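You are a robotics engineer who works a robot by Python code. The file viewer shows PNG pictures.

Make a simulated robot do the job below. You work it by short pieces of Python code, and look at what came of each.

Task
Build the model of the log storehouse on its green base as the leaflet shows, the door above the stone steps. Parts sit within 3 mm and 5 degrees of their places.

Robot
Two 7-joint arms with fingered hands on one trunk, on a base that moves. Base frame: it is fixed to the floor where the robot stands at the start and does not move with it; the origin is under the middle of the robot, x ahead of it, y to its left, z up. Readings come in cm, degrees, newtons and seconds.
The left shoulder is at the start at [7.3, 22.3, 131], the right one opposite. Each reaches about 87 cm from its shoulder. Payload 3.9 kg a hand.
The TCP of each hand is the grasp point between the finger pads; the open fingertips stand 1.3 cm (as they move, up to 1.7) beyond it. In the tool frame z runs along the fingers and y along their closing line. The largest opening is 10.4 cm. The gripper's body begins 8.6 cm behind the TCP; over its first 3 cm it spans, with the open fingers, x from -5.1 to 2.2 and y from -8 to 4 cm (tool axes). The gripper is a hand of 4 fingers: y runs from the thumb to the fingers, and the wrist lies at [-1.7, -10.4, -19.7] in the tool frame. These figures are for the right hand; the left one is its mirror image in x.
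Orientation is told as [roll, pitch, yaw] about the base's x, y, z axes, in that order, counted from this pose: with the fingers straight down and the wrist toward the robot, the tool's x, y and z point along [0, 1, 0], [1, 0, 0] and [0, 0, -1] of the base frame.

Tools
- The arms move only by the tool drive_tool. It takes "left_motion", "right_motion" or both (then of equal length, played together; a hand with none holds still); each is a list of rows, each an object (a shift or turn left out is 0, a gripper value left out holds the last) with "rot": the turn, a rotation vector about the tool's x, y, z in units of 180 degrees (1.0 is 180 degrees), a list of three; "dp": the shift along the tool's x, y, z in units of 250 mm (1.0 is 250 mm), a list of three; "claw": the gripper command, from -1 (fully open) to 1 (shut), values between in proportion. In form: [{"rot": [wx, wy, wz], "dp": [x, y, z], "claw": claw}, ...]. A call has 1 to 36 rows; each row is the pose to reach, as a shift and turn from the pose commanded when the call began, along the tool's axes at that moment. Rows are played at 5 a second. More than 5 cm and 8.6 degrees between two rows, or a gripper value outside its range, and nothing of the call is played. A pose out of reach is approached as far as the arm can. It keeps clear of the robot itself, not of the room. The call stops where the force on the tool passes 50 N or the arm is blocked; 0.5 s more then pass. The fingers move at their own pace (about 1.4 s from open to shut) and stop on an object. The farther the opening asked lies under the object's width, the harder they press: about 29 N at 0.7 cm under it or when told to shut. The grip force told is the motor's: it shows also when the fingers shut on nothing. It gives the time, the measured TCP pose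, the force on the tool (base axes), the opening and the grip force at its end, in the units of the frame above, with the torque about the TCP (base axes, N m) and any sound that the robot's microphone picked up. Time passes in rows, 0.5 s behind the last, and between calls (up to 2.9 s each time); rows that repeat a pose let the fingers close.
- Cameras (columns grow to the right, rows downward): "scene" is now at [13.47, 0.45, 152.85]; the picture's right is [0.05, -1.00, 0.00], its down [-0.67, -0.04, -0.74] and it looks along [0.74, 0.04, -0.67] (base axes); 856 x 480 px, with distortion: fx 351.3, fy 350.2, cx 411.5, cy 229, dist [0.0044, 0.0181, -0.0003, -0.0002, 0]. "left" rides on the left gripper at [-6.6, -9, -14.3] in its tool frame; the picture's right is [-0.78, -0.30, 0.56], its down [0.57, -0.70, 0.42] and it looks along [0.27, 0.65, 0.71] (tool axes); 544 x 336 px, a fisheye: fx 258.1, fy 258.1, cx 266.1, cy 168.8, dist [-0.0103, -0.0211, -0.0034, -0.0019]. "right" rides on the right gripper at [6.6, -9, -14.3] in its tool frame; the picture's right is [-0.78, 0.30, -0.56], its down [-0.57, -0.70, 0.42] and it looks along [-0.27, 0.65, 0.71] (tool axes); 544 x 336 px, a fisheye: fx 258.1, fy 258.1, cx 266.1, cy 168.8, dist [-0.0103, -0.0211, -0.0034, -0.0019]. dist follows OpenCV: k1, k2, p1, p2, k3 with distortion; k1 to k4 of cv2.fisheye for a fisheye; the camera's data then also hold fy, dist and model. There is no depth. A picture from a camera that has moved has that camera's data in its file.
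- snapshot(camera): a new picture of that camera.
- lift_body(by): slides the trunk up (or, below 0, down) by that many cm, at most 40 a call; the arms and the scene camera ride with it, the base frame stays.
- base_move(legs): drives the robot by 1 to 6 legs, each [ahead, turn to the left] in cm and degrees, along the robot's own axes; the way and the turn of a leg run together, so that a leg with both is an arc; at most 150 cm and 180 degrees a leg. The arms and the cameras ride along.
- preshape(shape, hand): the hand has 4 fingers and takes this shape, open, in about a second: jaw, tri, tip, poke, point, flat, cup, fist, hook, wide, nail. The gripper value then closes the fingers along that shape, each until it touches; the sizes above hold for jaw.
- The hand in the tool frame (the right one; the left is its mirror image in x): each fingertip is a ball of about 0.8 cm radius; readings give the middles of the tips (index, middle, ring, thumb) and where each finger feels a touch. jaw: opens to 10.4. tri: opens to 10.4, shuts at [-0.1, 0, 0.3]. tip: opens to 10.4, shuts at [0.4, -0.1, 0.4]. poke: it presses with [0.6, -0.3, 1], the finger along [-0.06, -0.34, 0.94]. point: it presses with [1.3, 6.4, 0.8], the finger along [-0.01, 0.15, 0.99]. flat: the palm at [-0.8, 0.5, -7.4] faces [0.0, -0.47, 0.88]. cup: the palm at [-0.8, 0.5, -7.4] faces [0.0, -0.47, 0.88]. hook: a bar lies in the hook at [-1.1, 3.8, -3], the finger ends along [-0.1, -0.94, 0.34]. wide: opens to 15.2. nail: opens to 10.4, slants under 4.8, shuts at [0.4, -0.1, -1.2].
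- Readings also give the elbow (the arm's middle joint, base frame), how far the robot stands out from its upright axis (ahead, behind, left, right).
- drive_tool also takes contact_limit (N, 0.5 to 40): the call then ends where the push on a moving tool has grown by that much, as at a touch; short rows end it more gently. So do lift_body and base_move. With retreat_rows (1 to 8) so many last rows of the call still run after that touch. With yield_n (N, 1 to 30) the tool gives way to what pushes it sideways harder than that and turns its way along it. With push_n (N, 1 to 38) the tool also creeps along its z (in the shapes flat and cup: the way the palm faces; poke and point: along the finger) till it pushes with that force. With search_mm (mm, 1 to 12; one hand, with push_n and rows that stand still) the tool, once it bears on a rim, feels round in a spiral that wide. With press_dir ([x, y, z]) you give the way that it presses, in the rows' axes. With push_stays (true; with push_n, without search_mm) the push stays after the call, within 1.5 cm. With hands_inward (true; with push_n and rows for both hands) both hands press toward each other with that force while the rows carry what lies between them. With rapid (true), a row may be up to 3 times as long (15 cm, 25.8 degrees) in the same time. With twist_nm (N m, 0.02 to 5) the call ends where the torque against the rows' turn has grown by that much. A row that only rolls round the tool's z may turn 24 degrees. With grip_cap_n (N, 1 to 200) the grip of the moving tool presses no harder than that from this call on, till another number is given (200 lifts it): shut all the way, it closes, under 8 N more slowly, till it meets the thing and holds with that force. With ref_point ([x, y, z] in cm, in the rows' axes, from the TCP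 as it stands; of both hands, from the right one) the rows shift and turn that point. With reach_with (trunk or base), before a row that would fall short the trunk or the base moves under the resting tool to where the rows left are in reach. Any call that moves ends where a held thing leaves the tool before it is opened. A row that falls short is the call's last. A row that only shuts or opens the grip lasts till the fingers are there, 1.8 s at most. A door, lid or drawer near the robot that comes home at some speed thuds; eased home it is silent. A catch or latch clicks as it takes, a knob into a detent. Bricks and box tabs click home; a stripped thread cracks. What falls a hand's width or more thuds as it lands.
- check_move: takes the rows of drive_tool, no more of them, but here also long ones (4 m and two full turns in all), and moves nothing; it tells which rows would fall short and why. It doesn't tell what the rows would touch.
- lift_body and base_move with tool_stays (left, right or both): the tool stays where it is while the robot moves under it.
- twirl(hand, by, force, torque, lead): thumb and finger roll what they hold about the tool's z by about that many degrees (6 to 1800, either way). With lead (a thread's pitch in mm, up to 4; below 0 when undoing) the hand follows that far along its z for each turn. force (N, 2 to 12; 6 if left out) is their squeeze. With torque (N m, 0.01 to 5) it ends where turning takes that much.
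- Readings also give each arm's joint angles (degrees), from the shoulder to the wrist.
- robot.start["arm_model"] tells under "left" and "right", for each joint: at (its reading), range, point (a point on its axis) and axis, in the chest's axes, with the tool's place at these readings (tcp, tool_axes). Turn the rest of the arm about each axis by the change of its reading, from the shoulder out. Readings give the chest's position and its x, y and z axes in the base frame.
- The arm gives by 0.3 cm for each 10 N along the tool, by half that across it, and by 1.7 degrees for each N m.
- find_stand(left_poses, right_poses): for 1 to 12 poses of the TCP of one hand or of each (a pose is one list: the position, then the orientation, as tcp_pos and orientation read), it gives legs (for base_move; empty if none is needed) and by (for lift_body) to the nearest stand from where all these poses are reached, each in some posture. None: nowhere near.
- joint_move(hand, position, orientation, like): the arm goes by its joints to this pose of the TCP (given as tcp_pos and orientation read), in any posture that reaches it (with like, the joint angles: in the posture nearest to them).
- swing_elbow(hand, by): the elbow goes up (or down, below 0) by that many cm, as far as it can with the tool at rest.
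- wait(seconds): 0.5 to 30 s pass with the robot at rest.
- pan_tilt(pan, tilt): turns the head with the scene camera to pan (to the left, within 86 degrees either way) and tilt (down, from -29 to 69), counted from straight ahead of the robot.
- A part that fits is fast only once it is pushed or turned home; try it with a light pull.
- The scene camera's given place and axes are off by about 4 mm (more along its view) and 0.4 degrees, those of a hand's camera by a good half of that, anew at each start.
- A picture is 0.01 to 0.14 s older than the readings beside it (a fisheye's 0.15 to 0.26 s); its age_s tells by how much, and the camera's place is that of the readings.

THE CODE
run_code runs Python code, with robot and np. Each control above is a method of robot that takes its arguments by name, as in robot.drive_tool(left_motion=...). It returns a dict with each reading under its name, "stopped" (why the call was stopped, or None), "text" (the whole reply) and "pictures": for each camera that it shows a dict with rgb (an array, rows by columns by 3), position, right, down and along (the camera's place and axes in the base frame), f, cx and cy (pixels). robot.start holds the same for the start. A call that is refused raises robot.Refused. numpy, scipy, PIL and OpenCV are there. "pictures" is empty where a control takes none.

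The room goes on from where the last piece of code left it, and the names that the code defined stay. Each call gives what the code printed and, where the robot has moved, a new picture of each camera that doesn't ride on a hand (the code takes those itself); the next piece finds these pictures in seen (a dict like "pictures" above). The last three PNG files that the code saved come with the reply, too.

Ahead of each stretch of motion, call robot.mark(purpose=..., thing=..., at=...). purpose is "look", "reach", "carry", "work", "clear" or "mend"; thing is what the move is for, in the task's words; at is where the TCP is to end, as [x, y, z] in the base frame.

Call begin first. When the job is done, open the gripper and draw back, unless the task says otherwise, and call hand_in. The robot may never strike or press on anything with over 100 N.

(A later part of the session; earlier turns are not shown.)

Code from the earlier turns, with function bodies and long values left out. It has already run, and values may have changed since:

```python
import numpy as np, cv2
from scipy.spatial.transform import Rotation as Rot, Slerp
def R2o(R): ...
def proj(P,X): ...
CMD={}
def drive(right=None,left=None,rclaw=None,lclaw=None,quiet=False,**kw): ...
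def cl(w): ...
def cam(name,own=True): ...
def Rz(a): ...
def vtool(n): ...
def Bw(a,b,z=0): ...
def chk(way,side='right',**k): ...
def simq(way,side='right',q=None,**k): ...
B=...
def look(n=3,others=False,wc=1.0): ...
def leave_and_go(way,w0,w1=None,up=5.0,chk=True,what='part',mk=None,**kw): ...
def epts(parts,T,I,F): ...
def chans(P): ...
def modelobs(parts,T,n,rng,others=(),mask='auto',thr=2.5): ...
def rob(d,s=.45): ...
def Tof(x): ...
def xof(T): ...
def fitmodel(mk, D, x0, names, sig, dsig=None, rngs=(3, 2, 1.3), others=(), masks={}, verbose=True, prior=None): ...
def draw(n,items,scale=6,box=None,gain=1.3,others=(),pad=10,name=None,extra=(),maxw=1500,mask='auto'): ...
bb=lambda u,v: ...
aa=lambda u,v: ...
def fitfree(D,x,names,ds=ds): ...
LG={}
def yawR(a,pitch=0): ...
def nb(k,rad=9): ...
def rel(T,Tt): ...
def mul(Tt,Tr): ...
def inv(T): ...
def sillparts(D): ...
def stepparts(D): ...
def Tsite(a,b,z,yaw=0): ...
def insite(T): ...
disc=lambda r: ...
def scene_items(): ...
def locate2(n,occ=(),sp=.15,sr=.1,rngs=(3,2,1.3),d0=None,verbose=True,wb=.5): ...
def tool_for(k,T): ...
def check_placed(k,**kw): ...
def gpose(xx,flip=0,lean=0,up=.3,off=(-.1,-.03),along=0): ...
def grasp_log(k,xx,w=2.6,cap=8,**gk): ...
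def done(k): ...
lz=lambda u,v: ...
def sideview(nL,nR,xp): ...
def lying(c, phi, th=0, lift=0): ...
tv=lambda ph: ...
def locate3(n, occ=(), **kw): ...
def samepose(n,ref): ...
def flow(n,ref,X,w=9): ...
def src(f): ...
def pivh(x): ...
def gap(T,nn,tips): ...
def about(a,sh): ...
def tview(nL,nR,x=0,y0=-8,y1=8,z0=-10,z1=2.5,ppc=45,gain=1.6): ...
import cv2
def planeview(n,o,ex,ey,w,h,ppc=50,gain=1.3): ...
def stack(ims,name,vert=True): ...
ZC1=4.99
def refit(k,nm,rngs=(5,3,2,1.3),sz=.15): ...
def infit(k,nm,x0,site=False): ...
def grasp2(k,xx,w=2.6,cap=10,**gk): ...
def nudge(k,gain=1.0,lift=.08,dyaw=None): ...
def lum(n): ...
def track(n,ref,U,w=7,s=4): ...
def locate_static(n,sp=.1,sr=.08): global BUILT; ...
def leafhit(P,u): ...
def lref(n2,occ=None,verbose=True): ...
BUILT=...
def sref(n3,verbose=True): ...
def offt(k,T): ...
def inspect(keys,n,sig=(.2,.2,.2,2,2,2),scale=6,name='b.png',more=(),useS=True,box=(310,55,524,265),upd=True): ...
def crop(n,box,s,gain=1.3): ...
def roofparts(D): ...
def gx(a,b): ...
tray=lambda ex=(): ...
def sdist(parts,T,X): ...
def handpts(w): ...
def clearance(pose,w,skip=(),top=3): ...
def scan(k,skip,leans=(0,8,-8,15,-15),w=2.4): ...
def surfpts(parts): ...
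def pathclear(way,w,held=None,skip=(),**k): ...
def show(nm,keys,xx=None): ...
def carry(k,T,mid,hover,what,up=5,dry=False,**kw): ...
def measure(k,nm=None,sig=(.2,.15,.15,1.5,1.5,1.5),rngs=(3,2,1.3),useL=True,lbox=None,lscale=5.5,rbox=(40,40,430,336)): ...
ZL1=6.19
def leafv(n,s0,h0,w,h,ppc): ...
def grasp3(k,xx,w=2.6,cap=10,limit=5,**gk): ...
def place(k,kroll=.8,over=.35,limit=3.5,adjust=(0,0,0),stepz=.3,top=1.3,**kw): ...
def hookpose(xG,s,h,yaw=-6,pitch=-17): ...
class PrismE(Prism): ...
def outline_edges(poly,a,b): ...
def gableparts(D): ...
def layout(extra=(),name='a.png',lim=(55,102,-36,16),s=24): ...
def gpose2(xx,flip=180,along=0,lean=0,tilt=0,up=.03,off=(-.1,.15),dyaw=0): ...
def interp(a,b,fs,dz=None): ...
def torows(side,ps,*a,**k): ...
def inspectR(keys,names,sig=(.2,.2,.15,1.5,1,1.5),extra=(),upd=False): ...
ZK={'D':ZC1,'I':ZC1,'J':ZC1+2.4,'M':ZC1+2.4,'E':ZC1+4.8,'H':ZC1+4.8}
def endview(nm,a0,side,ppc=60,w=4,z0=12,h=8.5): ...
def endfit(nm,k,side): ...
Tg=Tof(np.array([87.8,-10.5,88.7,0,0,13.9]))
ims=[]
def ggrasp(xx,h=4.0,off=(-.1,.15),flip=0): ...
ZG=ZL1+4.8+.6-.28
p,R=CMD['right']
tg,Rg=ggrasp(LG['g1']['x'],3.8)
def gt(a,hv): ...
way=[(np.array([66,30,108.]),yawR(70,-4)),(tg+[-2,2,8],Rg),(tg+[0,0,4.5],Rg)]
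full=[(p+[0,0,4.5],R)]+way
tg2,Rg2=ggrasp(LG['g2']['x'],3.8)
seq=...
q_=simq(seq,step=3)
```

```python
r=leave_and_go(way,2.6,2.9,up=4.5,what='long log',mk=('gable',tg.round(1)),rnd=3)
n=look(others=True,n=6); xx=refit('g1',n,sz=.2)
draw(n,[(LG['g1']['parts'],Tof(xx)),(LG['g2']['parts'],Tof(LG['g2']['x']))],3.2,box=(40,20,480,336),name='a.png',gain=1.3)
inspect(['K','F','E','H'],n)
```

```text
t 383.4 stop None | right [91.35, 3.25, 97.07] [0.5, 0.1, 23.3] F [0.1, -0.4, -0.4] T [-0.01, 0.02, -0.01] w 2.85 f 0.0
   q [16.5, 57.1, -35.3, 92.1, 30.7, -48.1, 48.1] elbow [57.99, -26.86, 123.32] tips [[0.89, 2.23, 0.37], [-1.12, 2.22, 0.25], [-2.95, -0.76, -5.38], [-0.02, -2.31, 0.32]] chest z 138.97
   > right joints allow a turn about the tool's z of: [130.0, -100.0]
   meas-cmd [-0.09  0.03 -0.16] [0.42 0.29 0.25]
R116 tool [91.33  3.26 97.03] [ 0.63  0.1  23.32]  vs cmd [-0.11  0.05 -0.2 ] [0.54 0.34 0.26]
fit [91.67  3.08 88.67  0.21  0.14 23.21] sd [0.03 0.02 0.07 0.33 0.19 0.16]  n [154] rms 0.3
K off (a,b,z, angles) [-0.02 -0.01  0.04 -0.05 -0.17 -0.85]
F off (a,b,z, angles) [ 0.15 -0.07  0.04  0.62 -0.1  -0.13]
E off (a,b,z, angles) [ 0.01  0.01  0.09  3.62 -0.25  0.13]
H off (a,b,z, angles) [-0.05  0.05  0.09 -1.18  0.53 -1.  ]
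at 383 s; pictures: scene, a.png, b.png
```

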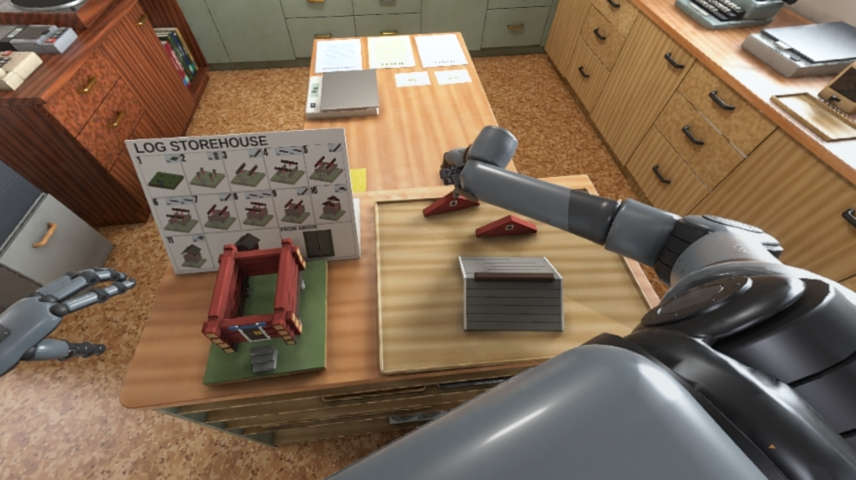

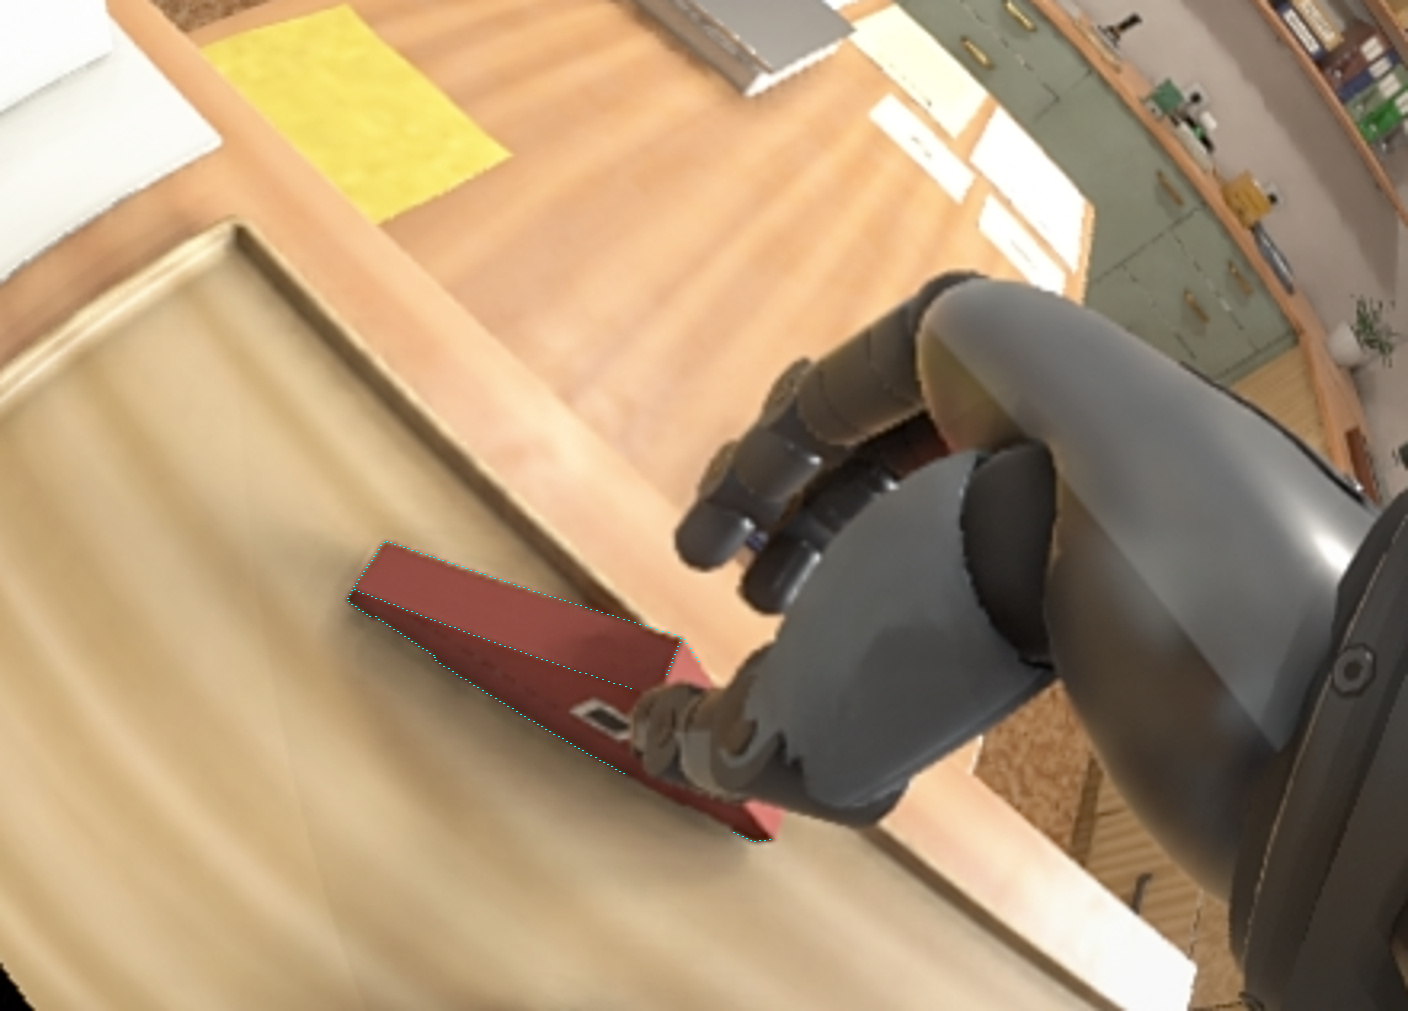

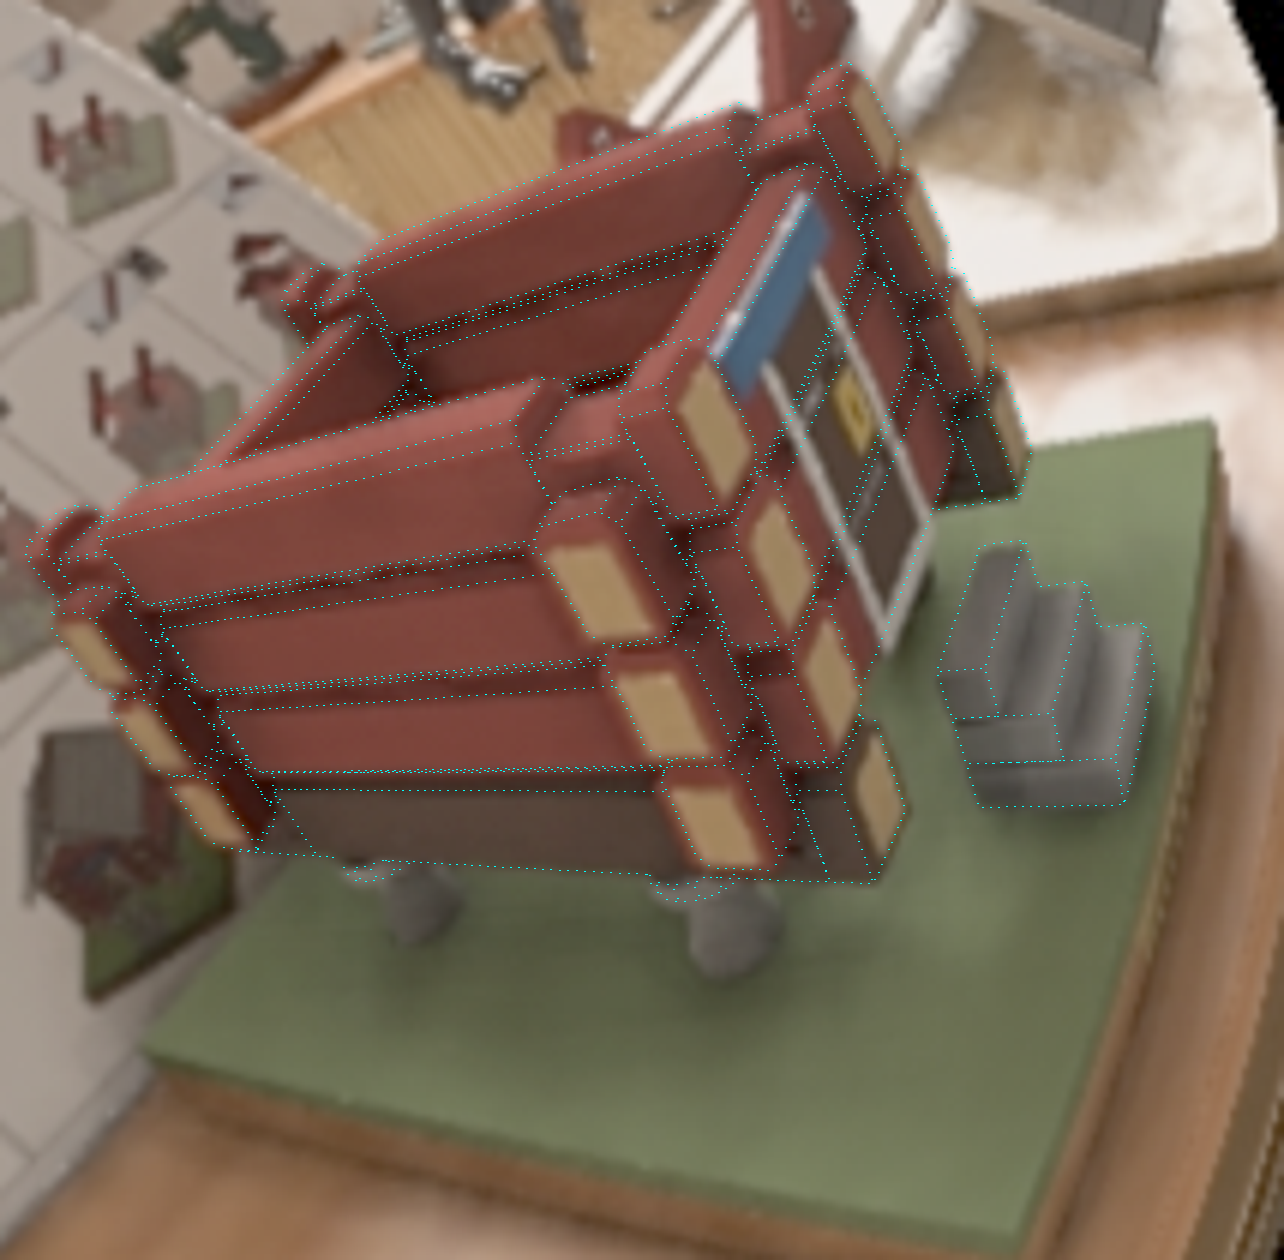

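```python
def ggrip(k,xx,h=3.8,w=2.9,cap=10):
    xx=xx.copy(); xx[3:5]=0; LG[k]['x']=xx
    t,Rg=ggrasp(xx,h,off=(-.1,.1))
    ps=[(t+[0,0,z],Rg) for z in (3.2,1.8,.6,0)]
    r=drive(right=ps+[ps[-1]]*3,rclaw=[cl(w)]*4+[1,1,1],grip_cap_n=cap,contact_limit=4)
    n=look(others=False,n=5); G=LG[k]; x=xx.copy()
    for it in range(2): x,_=fitmodel(G['mk'],G['D'],x,[n],[.3,.3,.25,.7,3,4],rngs=(4,3,2,1.3),others=nb(k))
    G['inh']=rel(Tof(x),vtool(n)); print('in hand',G['inh'][0].round(2),Rot.from_matrix(G['inh'][1]).as_euler('xyz',degrees=True).round(1))
    draw(n,[(G['parts'],Tof(x))],4.0,box=(100,70,420,336),name='a.png',gain=1.4); return n
n=ggrip('g1',xx)
Tt=Tsite(7.0,0.03,ZG,0); pt,Rt=tool_for('g1',Tt); print(pt.round(2),R2o(Rt).round(1))
```

```text
t 387.0 stop None | right [91.58, 3.0, 92.58] [-0.4, 0.0, 22.9] F [0.0, -0.7, 0.1] T [0.04, -0.02, 0.0] w 1.41 f 9.8
   q [16.6, 52.3, -37.5, 84.8, 26.0, -43.9, 48.4] elbow [57.79, -25.1, 121.69] tips [[0.83, 1.45, 0.43], [-1.15, 1.59, 0.4], [-3.02, -0.71, -5.93], [0.02, -1.35, 0.33]] chest z 138.97
   > left_mean force: [0.23, 0.05, 0.22]
   > right_mean force: [-0.06, 0.19, 0.12]
   > right_touch: [[0.81, 1.05, 0.37], [-1.15, 1.03, 0.32], -, [-0.02, -0.9, 0.37]]
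   > right joints allow a turn about the tool's z of: [110.0, -30.0]
   meas-cmd [ 0.05 -0.13 -0.24] [-0.37 -0.16 -0.31]
R117 tool [91.48  3.04 92.62] [-0.4   0.1  22.89]  vs cmd [-0.06 -0.09 -0.2 ] [-0.41 -0.06 -0.32]
fit [91.56  3.19 88.78 -0.13  3.48 23.88] sd [0.04 0.03 0.1  0.63 0.28 0.37]  n [145] rms 0.25
fit [91.55  3.19 88.81 -0.21  3.46 23.84] sd [0.04 0.03 0.1  0.63 0.28 0.37]  n [145] rms 0.23
in hand [0.14 0.07 3.87] [-179.8   -3.4   89. ]
[ 64.26  40.17 105.55] [-0.1 -3.4 14.5]
at 387 s; pictures: scene, a.png
```

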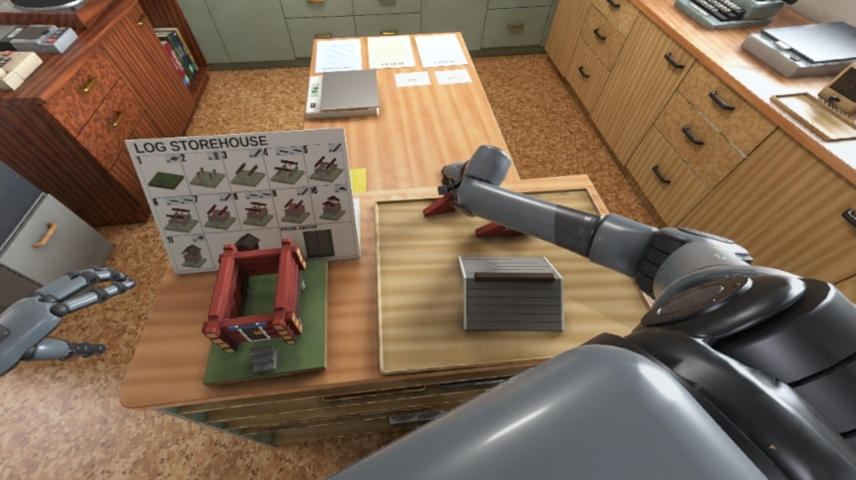

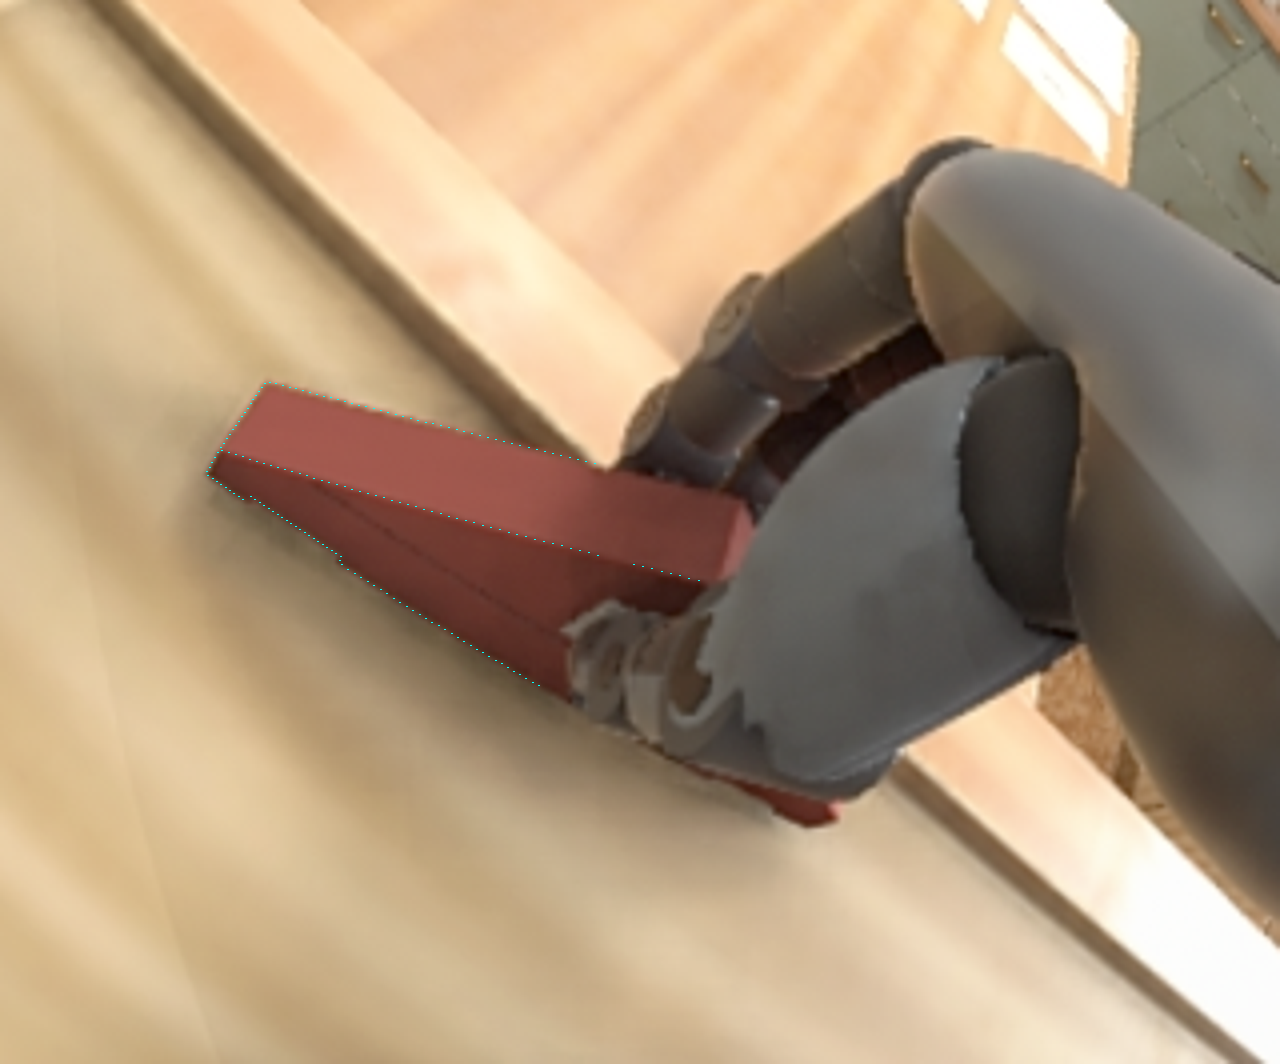

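```python
Tt=Tsite(7.03,0.02,ZG,0.2)
mid=[(np.array([82,13,103.5]),yawR(20,-1)),(np.array([68.5,28,109.5]),yawR(16,-3))]
w_=carry('g1',Tt,mid,1.7,'gable',up=4,dry=True,step=4.4); print(insite(BUILT['K'][1]).round(2),insite(BUILT['F'][1]).round(2))
```

```text
clear [(0.9, 'K', 'held', '38/39'), (1.0, 'F', 'held', '38/39'), (2.0, 'H', 'held', '38/39'), (3.2, 'leaflet', 'held', '15/39'), (3.3, 'B', 'held', '38/39')]
17 rows
[ -0.02  -5.45  11.03  -0.05  -0.17 179.55] [   0.15    5.49   11.03    0.62   -0.1  -179.93]
at 387 s; pictures: scene
```

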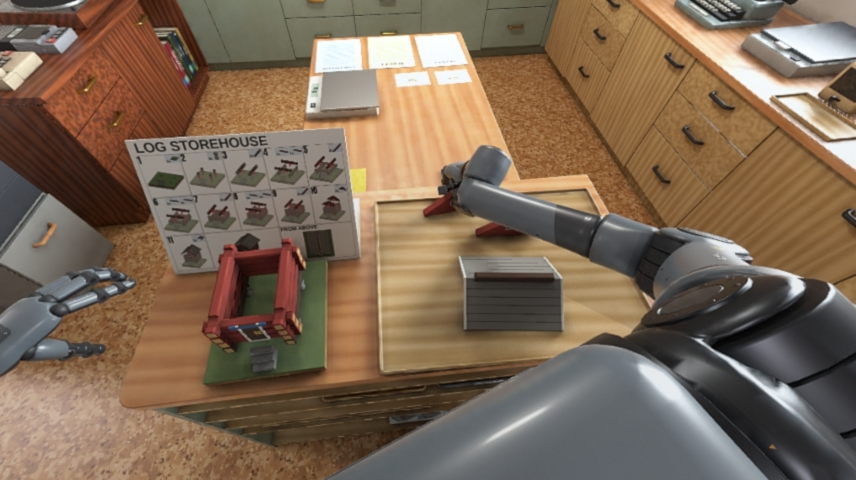

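```python
Tt=Tsite(7.04,0.02,ZG,-0.4)
mid=[(np.array([78,11,104.]),yawR(20,-1)),(np.array([67.5,27,109.5]),yawR(16,-3))]
r=carry('g1',Tt,mid,1.7,'gable',up=4,step=4.4)
n=measure('g1',sig=(.2,.2,.2,1.5,2.5,1.5),lbox=(270,25,494,235))
```

```text
clear [(0.9, 'K', 'held', '39/40'), (1.0, 'F', 'held', '39/40'), (2.0, 'H', 'held', '39/40'), (3.3, 'B', 'held', '39/40'), (3.3, 'G', 'held', '39/40')]
t 390.9 stop None | right [64.39, 40.17, 107.35] [0.1, -3.3, 14.6] F [-0.1, 0.0, -0.6] T [0.02, 0.02, -0.01] w 1.4 f 9.9
   q [46.9, 7.4, -60.1, 85.2, 3.9, -96.5, 86.0] elbow [56.12, 1.34, 120.04] tips [[0.83, 1.45, 0.43], [-1.12, 1.54, 0.35], [-3.06, -0.41, -6.47], [0.01, -1.5, 0.26]] chest z 138.79
   > left_mean force: [-0.14, -0.04, -0.32]
   > right_mean force: [0.12, 0.01, -0.68]
   > right_touch: [[0.83, 0.98, 0.39], [-1.12, 1.06, 0.33], -, [0.02, -0.79, 0.3]]
   > right joints allow a turn about the tool's z of: [40.0, -160.0]
   meas-cmd [ 0.09 -0.    0.1 ] [0.21 0.11 0.48]
R118 tool [ 64.38  40.13 107.4 ] [-0.01 -3.4  14.52]  vs cmd [ 0.08 -0.04  0.15] [ 0.12 -0.01  0.4 ]
coarse [-0.2 -0.  -0.1] R118 loc shift [0.03 0.05 0.02] rot [-0.04  0.02 -0.04] sd [0.04 0.02 0.02] n 23 1116 rms 0.31
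fit [ 64.35  40.37 103.44  -0.33   0.38  15.15] sd [0.02 0.01 0.02 0.22 0.2  0.18]  n [144, 119] rms 0.46
in hand [ 0.13 -0.01  3.81] | off (a,b,z,ang) [-0.2   0.05  1.75 -0.33  0.38  0.05] | right cam only [-0.16  0.05  1.67  0.44  0.68  0.48]
at 391 s; pictures: scene, a.png, b.png
```

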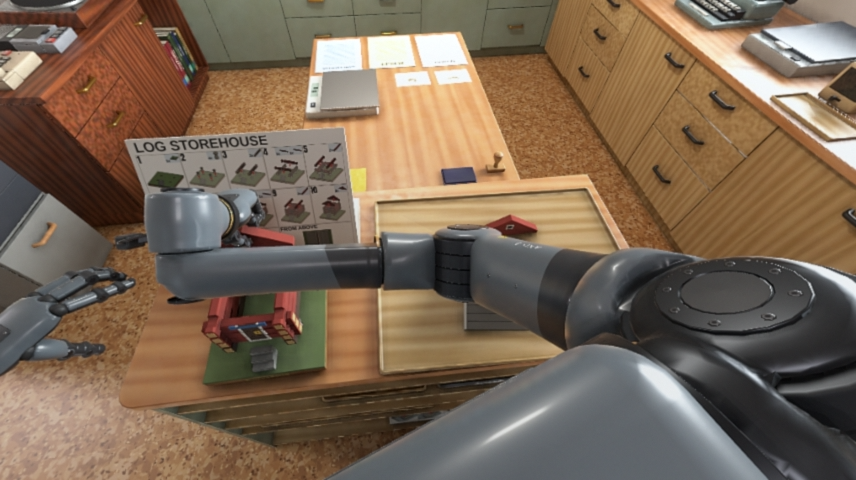

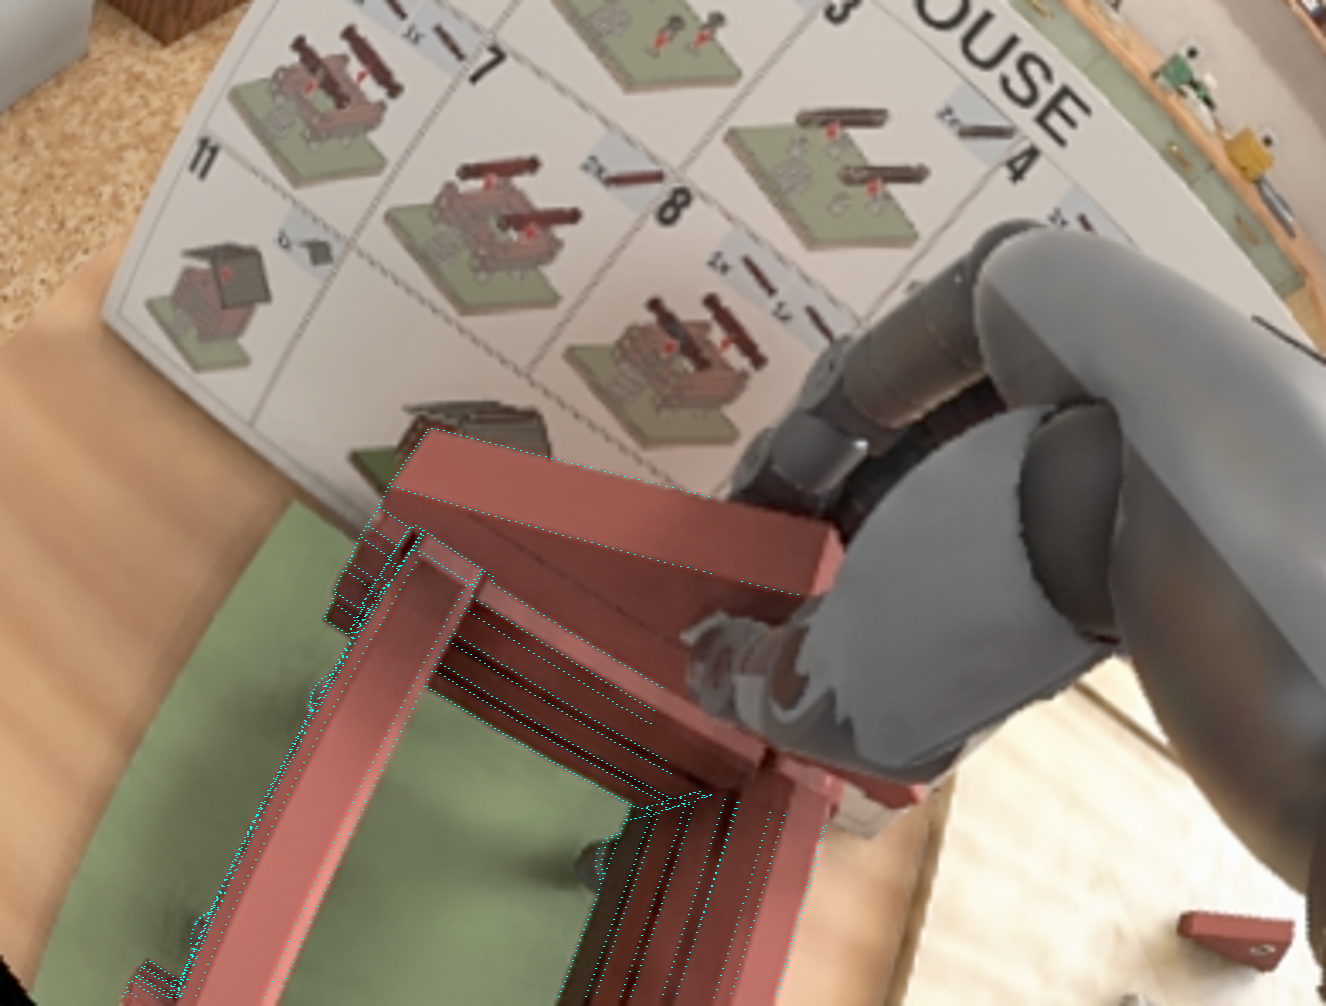

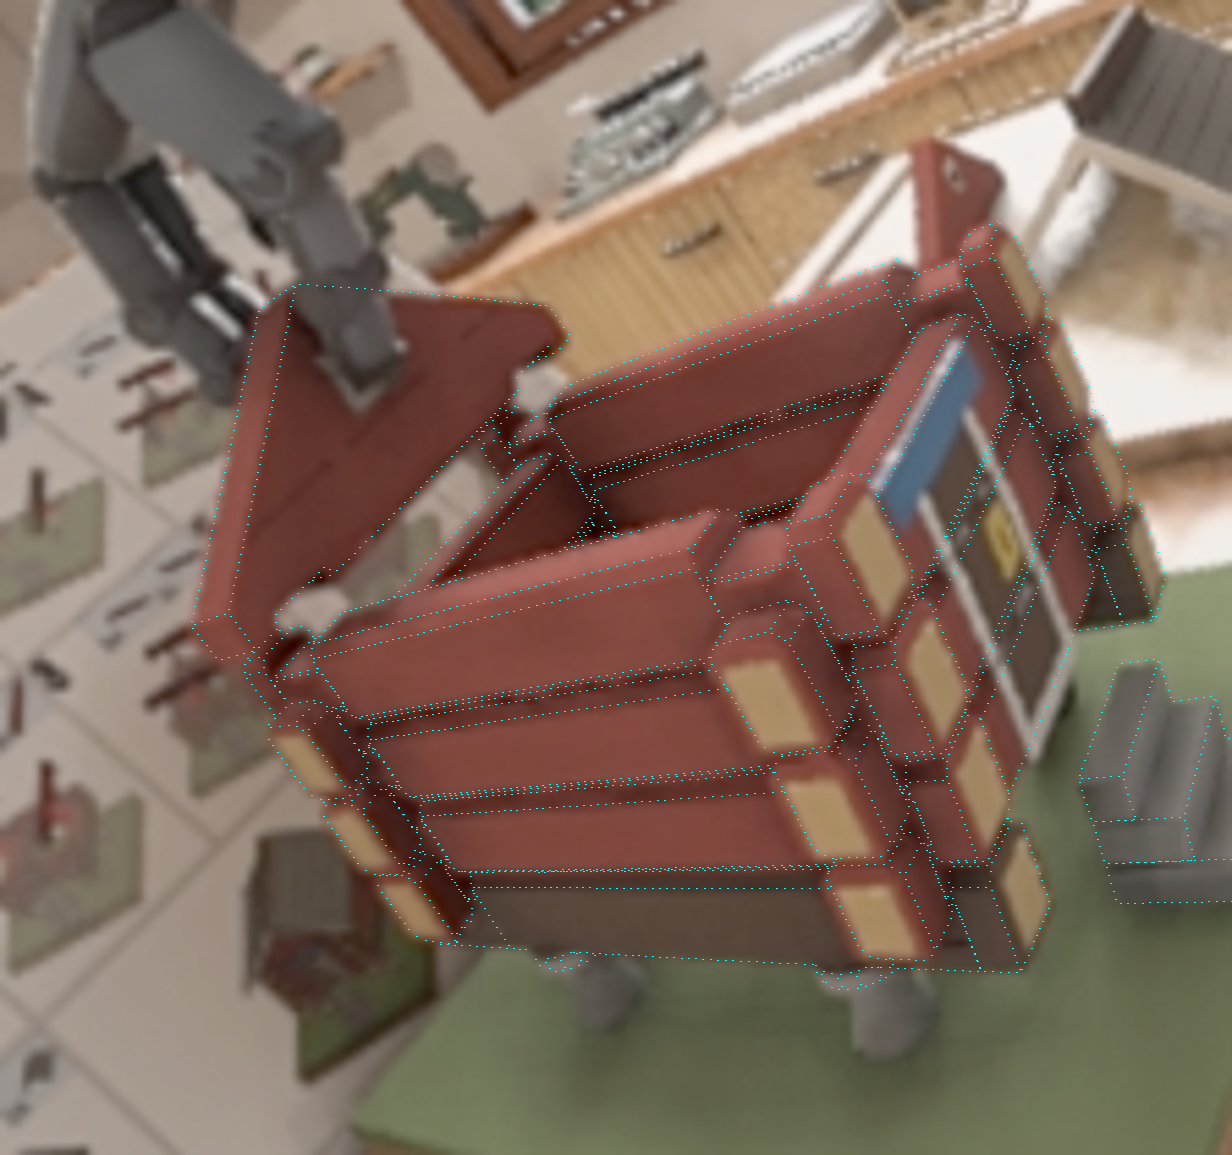

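```python
r=place('g1',kroll=.7,top=1.05,limit=3)
n=check_placed('g1',lbox=(270,25,494,235))
```

```text
t 393.0 stop stopped in row 8 (right hand): the force on the tool changed by as much as was asked; the commanded pose now lies on the row's line, as far along as the tool got | right [64.39, 40.18, 105.47] [0.0, -3.8, 14.0] F [-0.6, -0.8, 1.3] T [-0.01, 0.0, -0.01] w 1.4 f 10.3
   q [46.0, 7.0, -61.3, 82.8, 2.7, -94.4, 87.2] elbow [55.77, 1.38, 119.6] tips [[0.8, 1.44, 0.4], [-1.12, 1.54, 0.35], [-3.0, -0.45, -6.48], [0.01, -1.5, 0.26]] chest z 138.79
   > right_touch: [[0.8, 0.89, 0.31], [-1.13, 1.0, 0.4], -, [-0.06, -0.9, 0.3]]
   > right joints allow a turn about the tool's z of: [40.0, -160.0]
   > stopped in row 8 (right hand): the force on the tool changed by as much as was asked; the commanded pose now lies on the row's line, as far along as the tool got
   meas-cmd [0.03 0.   0.33] [-0.16 -0.1  -0.43]
   (synced)
R119 tool [ 64.42  40.16 105.51] [-0.03 -3.7  14.01]  vs cmd [ 0.03 -0.02  0.04] [-0.05  0.09  0.01]
coarse [-0. -0. -0.] R119 loc shift [0.04 0.03 0.02] rot [ 0.07  0.04 -0.07] sd [0.03 0.02 0.02] n 22 1052 rms 0.31
fit [ 64.58  40.43 101.73   0.56  -0.65  15.26] sd [0.02 0.01 0.02 0.28 0.2  0.2 ]  n [139, 105] rms 0.43
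in hand [ 0.18 -0.04  3.77] | off (a,b,z,ang) [ 0.04  0.05  0.04  0.56 -0.65  0.16] | right cam only [ 0.03  0.04  0.04  1.3  -0.31  0.48]
at 393 s; pictures: scene, a.png, b.png
```

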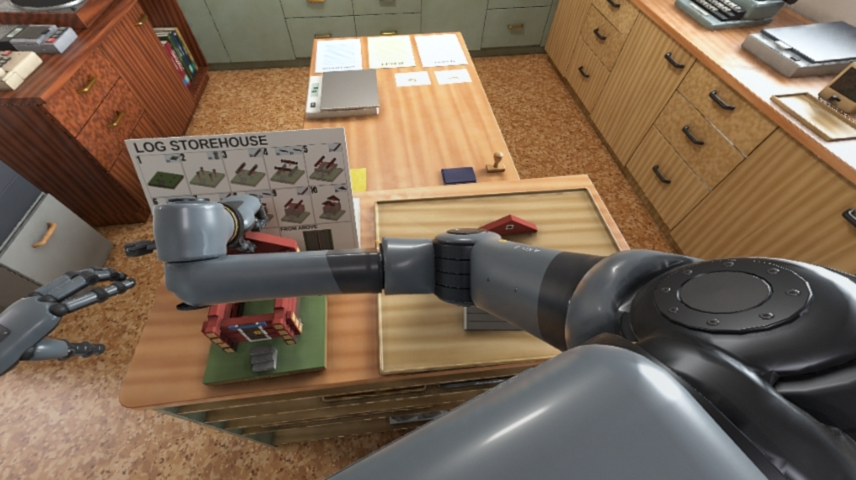

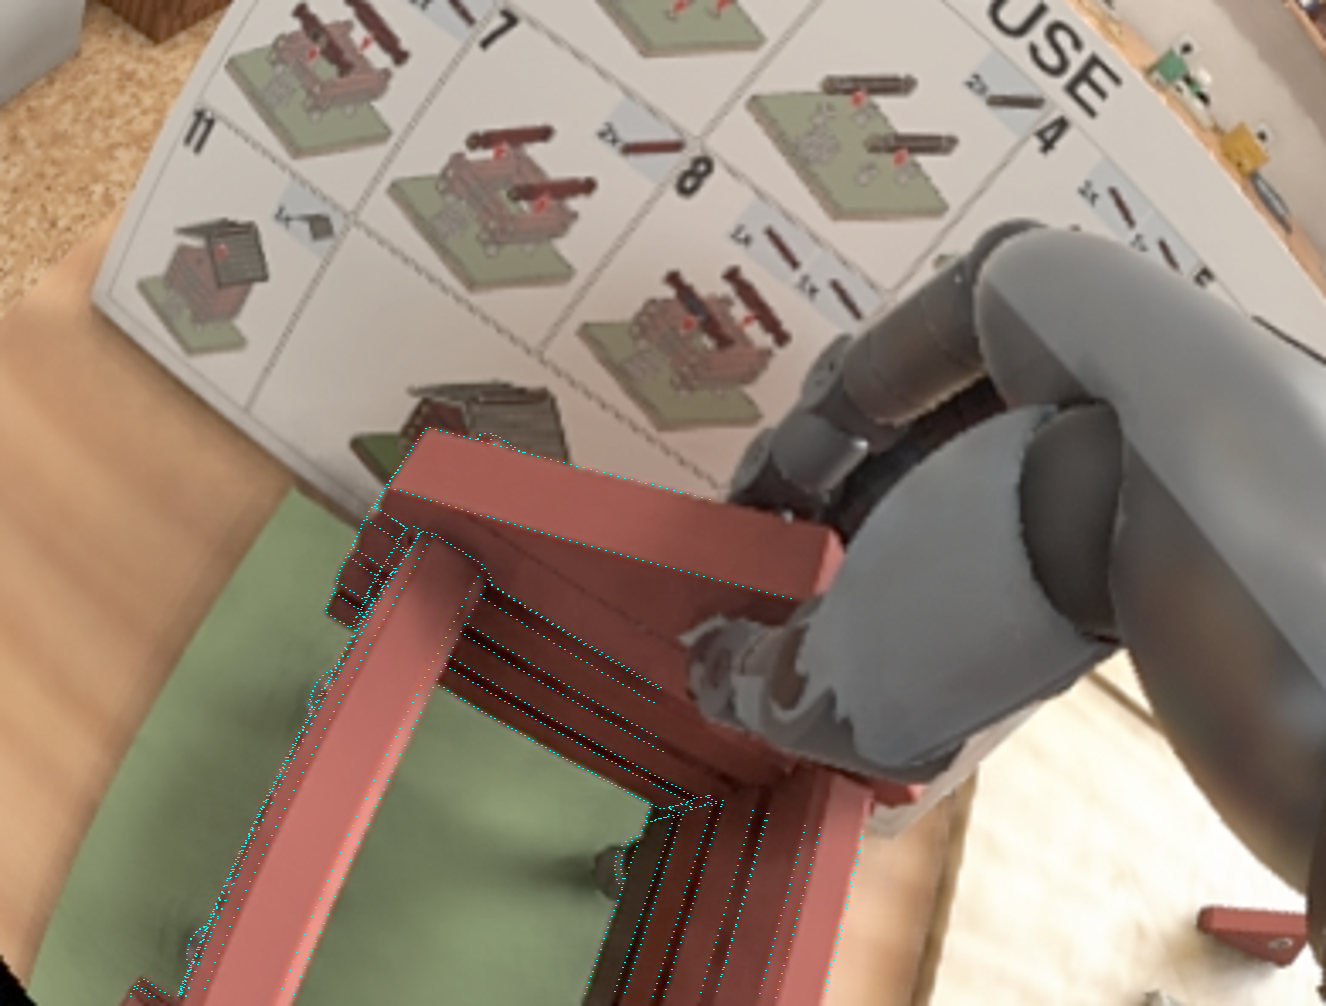

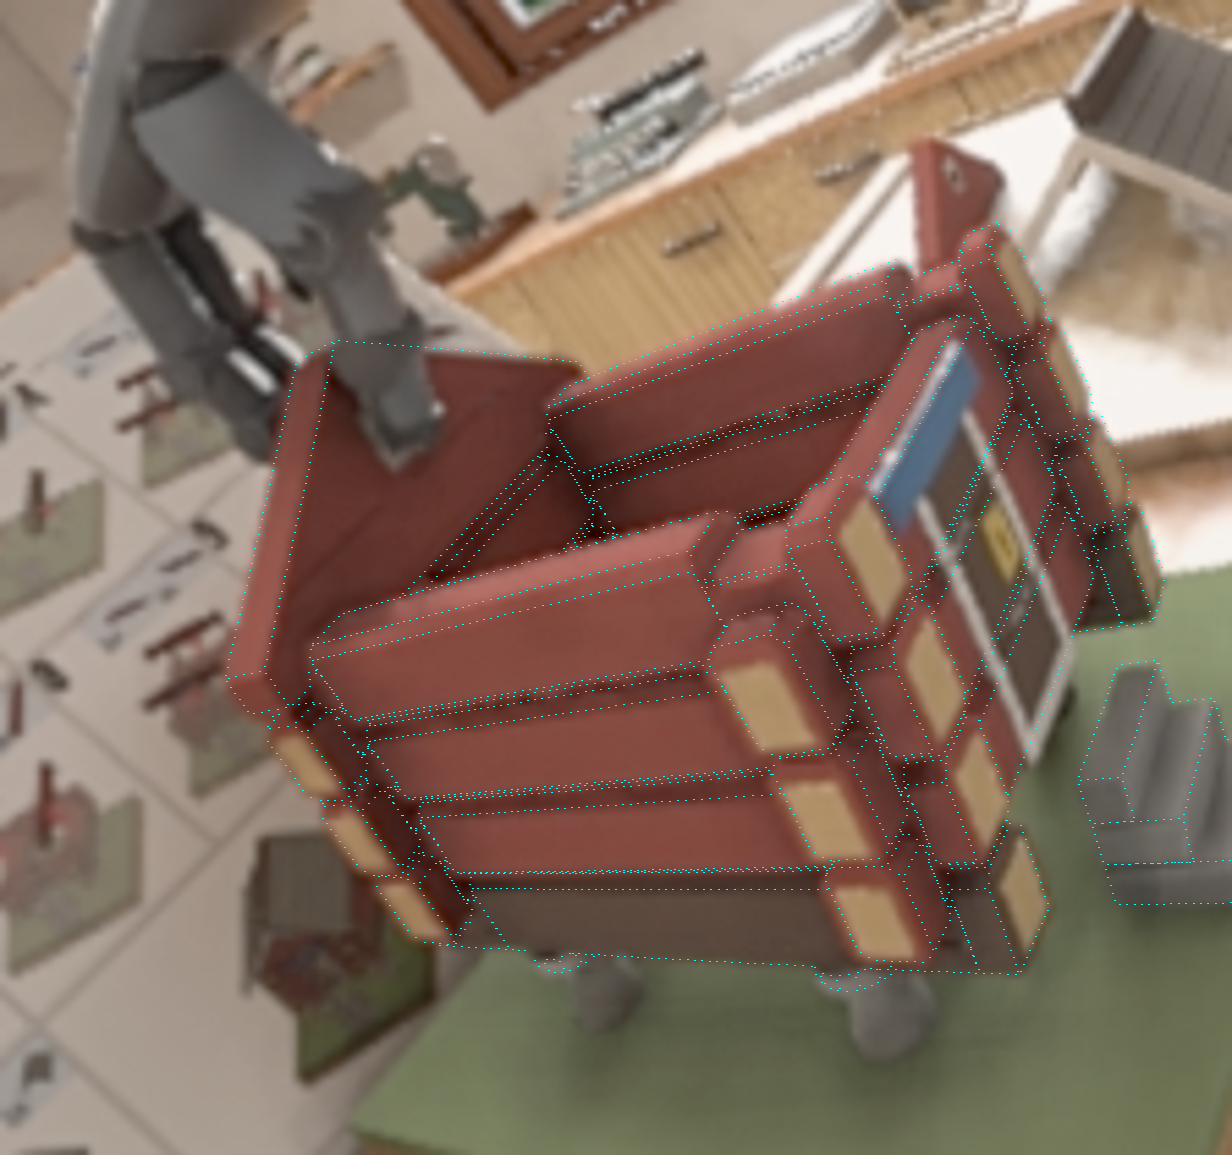

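```python
done('g1')
p,R=CMD['right']; tg,Rg=ggrasp(LG['g2']['x'],3.8)
way=[(np.array([70,22,110.5]),yawR(14,-2)),(tg+[-1,2,8.5],Rg),(tg+[0,0,4.5],Rg)]
full=[(p+[0,0,5.5],R)]+way
pathclear(full,3.1,rnd=2.5); print(chk(full+[(tg,Rg)],rnd=2.5))
r=leave_and_go(way,3.1,2.9,up=5.5,what='gable',mk=('gable',tg.round(1)),rnd=2.5)
n=look(others=True,n=6); xx=refit('g2',n,sz=.2); RROOF2=n
draw(n,[(LG['g2']['parts'],Tof(xx)),(LG['roof']['parts'],Tof(LG['roof']['x']))],2.6,box=(0,0,544,336),name='a.png',gain=1.3)
inspect(['g1','K','F'],n,box=(280,35,524,265))
```

```text
clear [(0.5, 'g1', 'middle', '0/44'), (2.0, 'g2', 'index', '43/44'), (3.8, 'H', 'thumb', '0/44'), (4.0, 'K', 'middle', '0/44'), (4.6, 'F', 'index', '0/44')]
every row is in reach
right fingertips at the last pose, as now bent (base frame): [[86.9, -9.7, 92.4], [87.4, -11.5, 92.4], [86.0, -13.8, 99.3], [84.3, -11.1, 92.5]]
t 398.3 stop None | right [85.76, -10.76, 97.24] [0.1, -0.3, 12.7] F [-0.1, 0.0, -0.8] T [0.02, 0.01, 0.01] w 2.91 f 0.0
   q [-13.5, 69.3, -18.5, 107.8, 24.2, -43.6, 61.6] elbow [50.69, -36.09, 127.87] tips [[0.93, 2.22, 0.37], [-1.15, 2.23, 0.44], [-2.96, -0.71, -5.38], [0.0, -2.33, 0.29]] chest z 138.96
   > right joints allow a turn about the tool's z of: [100.0, -30.0]
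   meas-cmd [ 0.18 -0.06  0.01] [ 0.16 -0.27  0.16]
R120 tool [ 85.68 -10.69  97.28] [ 0.12 -0.34 12.63]  vs cmd [0.1  0.01 0.05] [ 0.19 -0.3   0.09]
fit [ 85.81 -10.72  88.76   0.27   0.17  12.81] sd [0.03 0.02 0.07 0.33 0.18 0.17]  n [161] rms 0.3
g1 off (a,b,z, angles) [ 0.07  0.07 -0.04  0.03  0.26 -0.35]
K off (a,b,z, angles) [ 0.02  0.01  0.05  0.39  0.05 -0.88]
F off (a,b,z, angles) [ 0.18 -0.03  0.02  0.74 -0.1  -0.08]
at 398 s; pictures: scene, a.png, b.png
```

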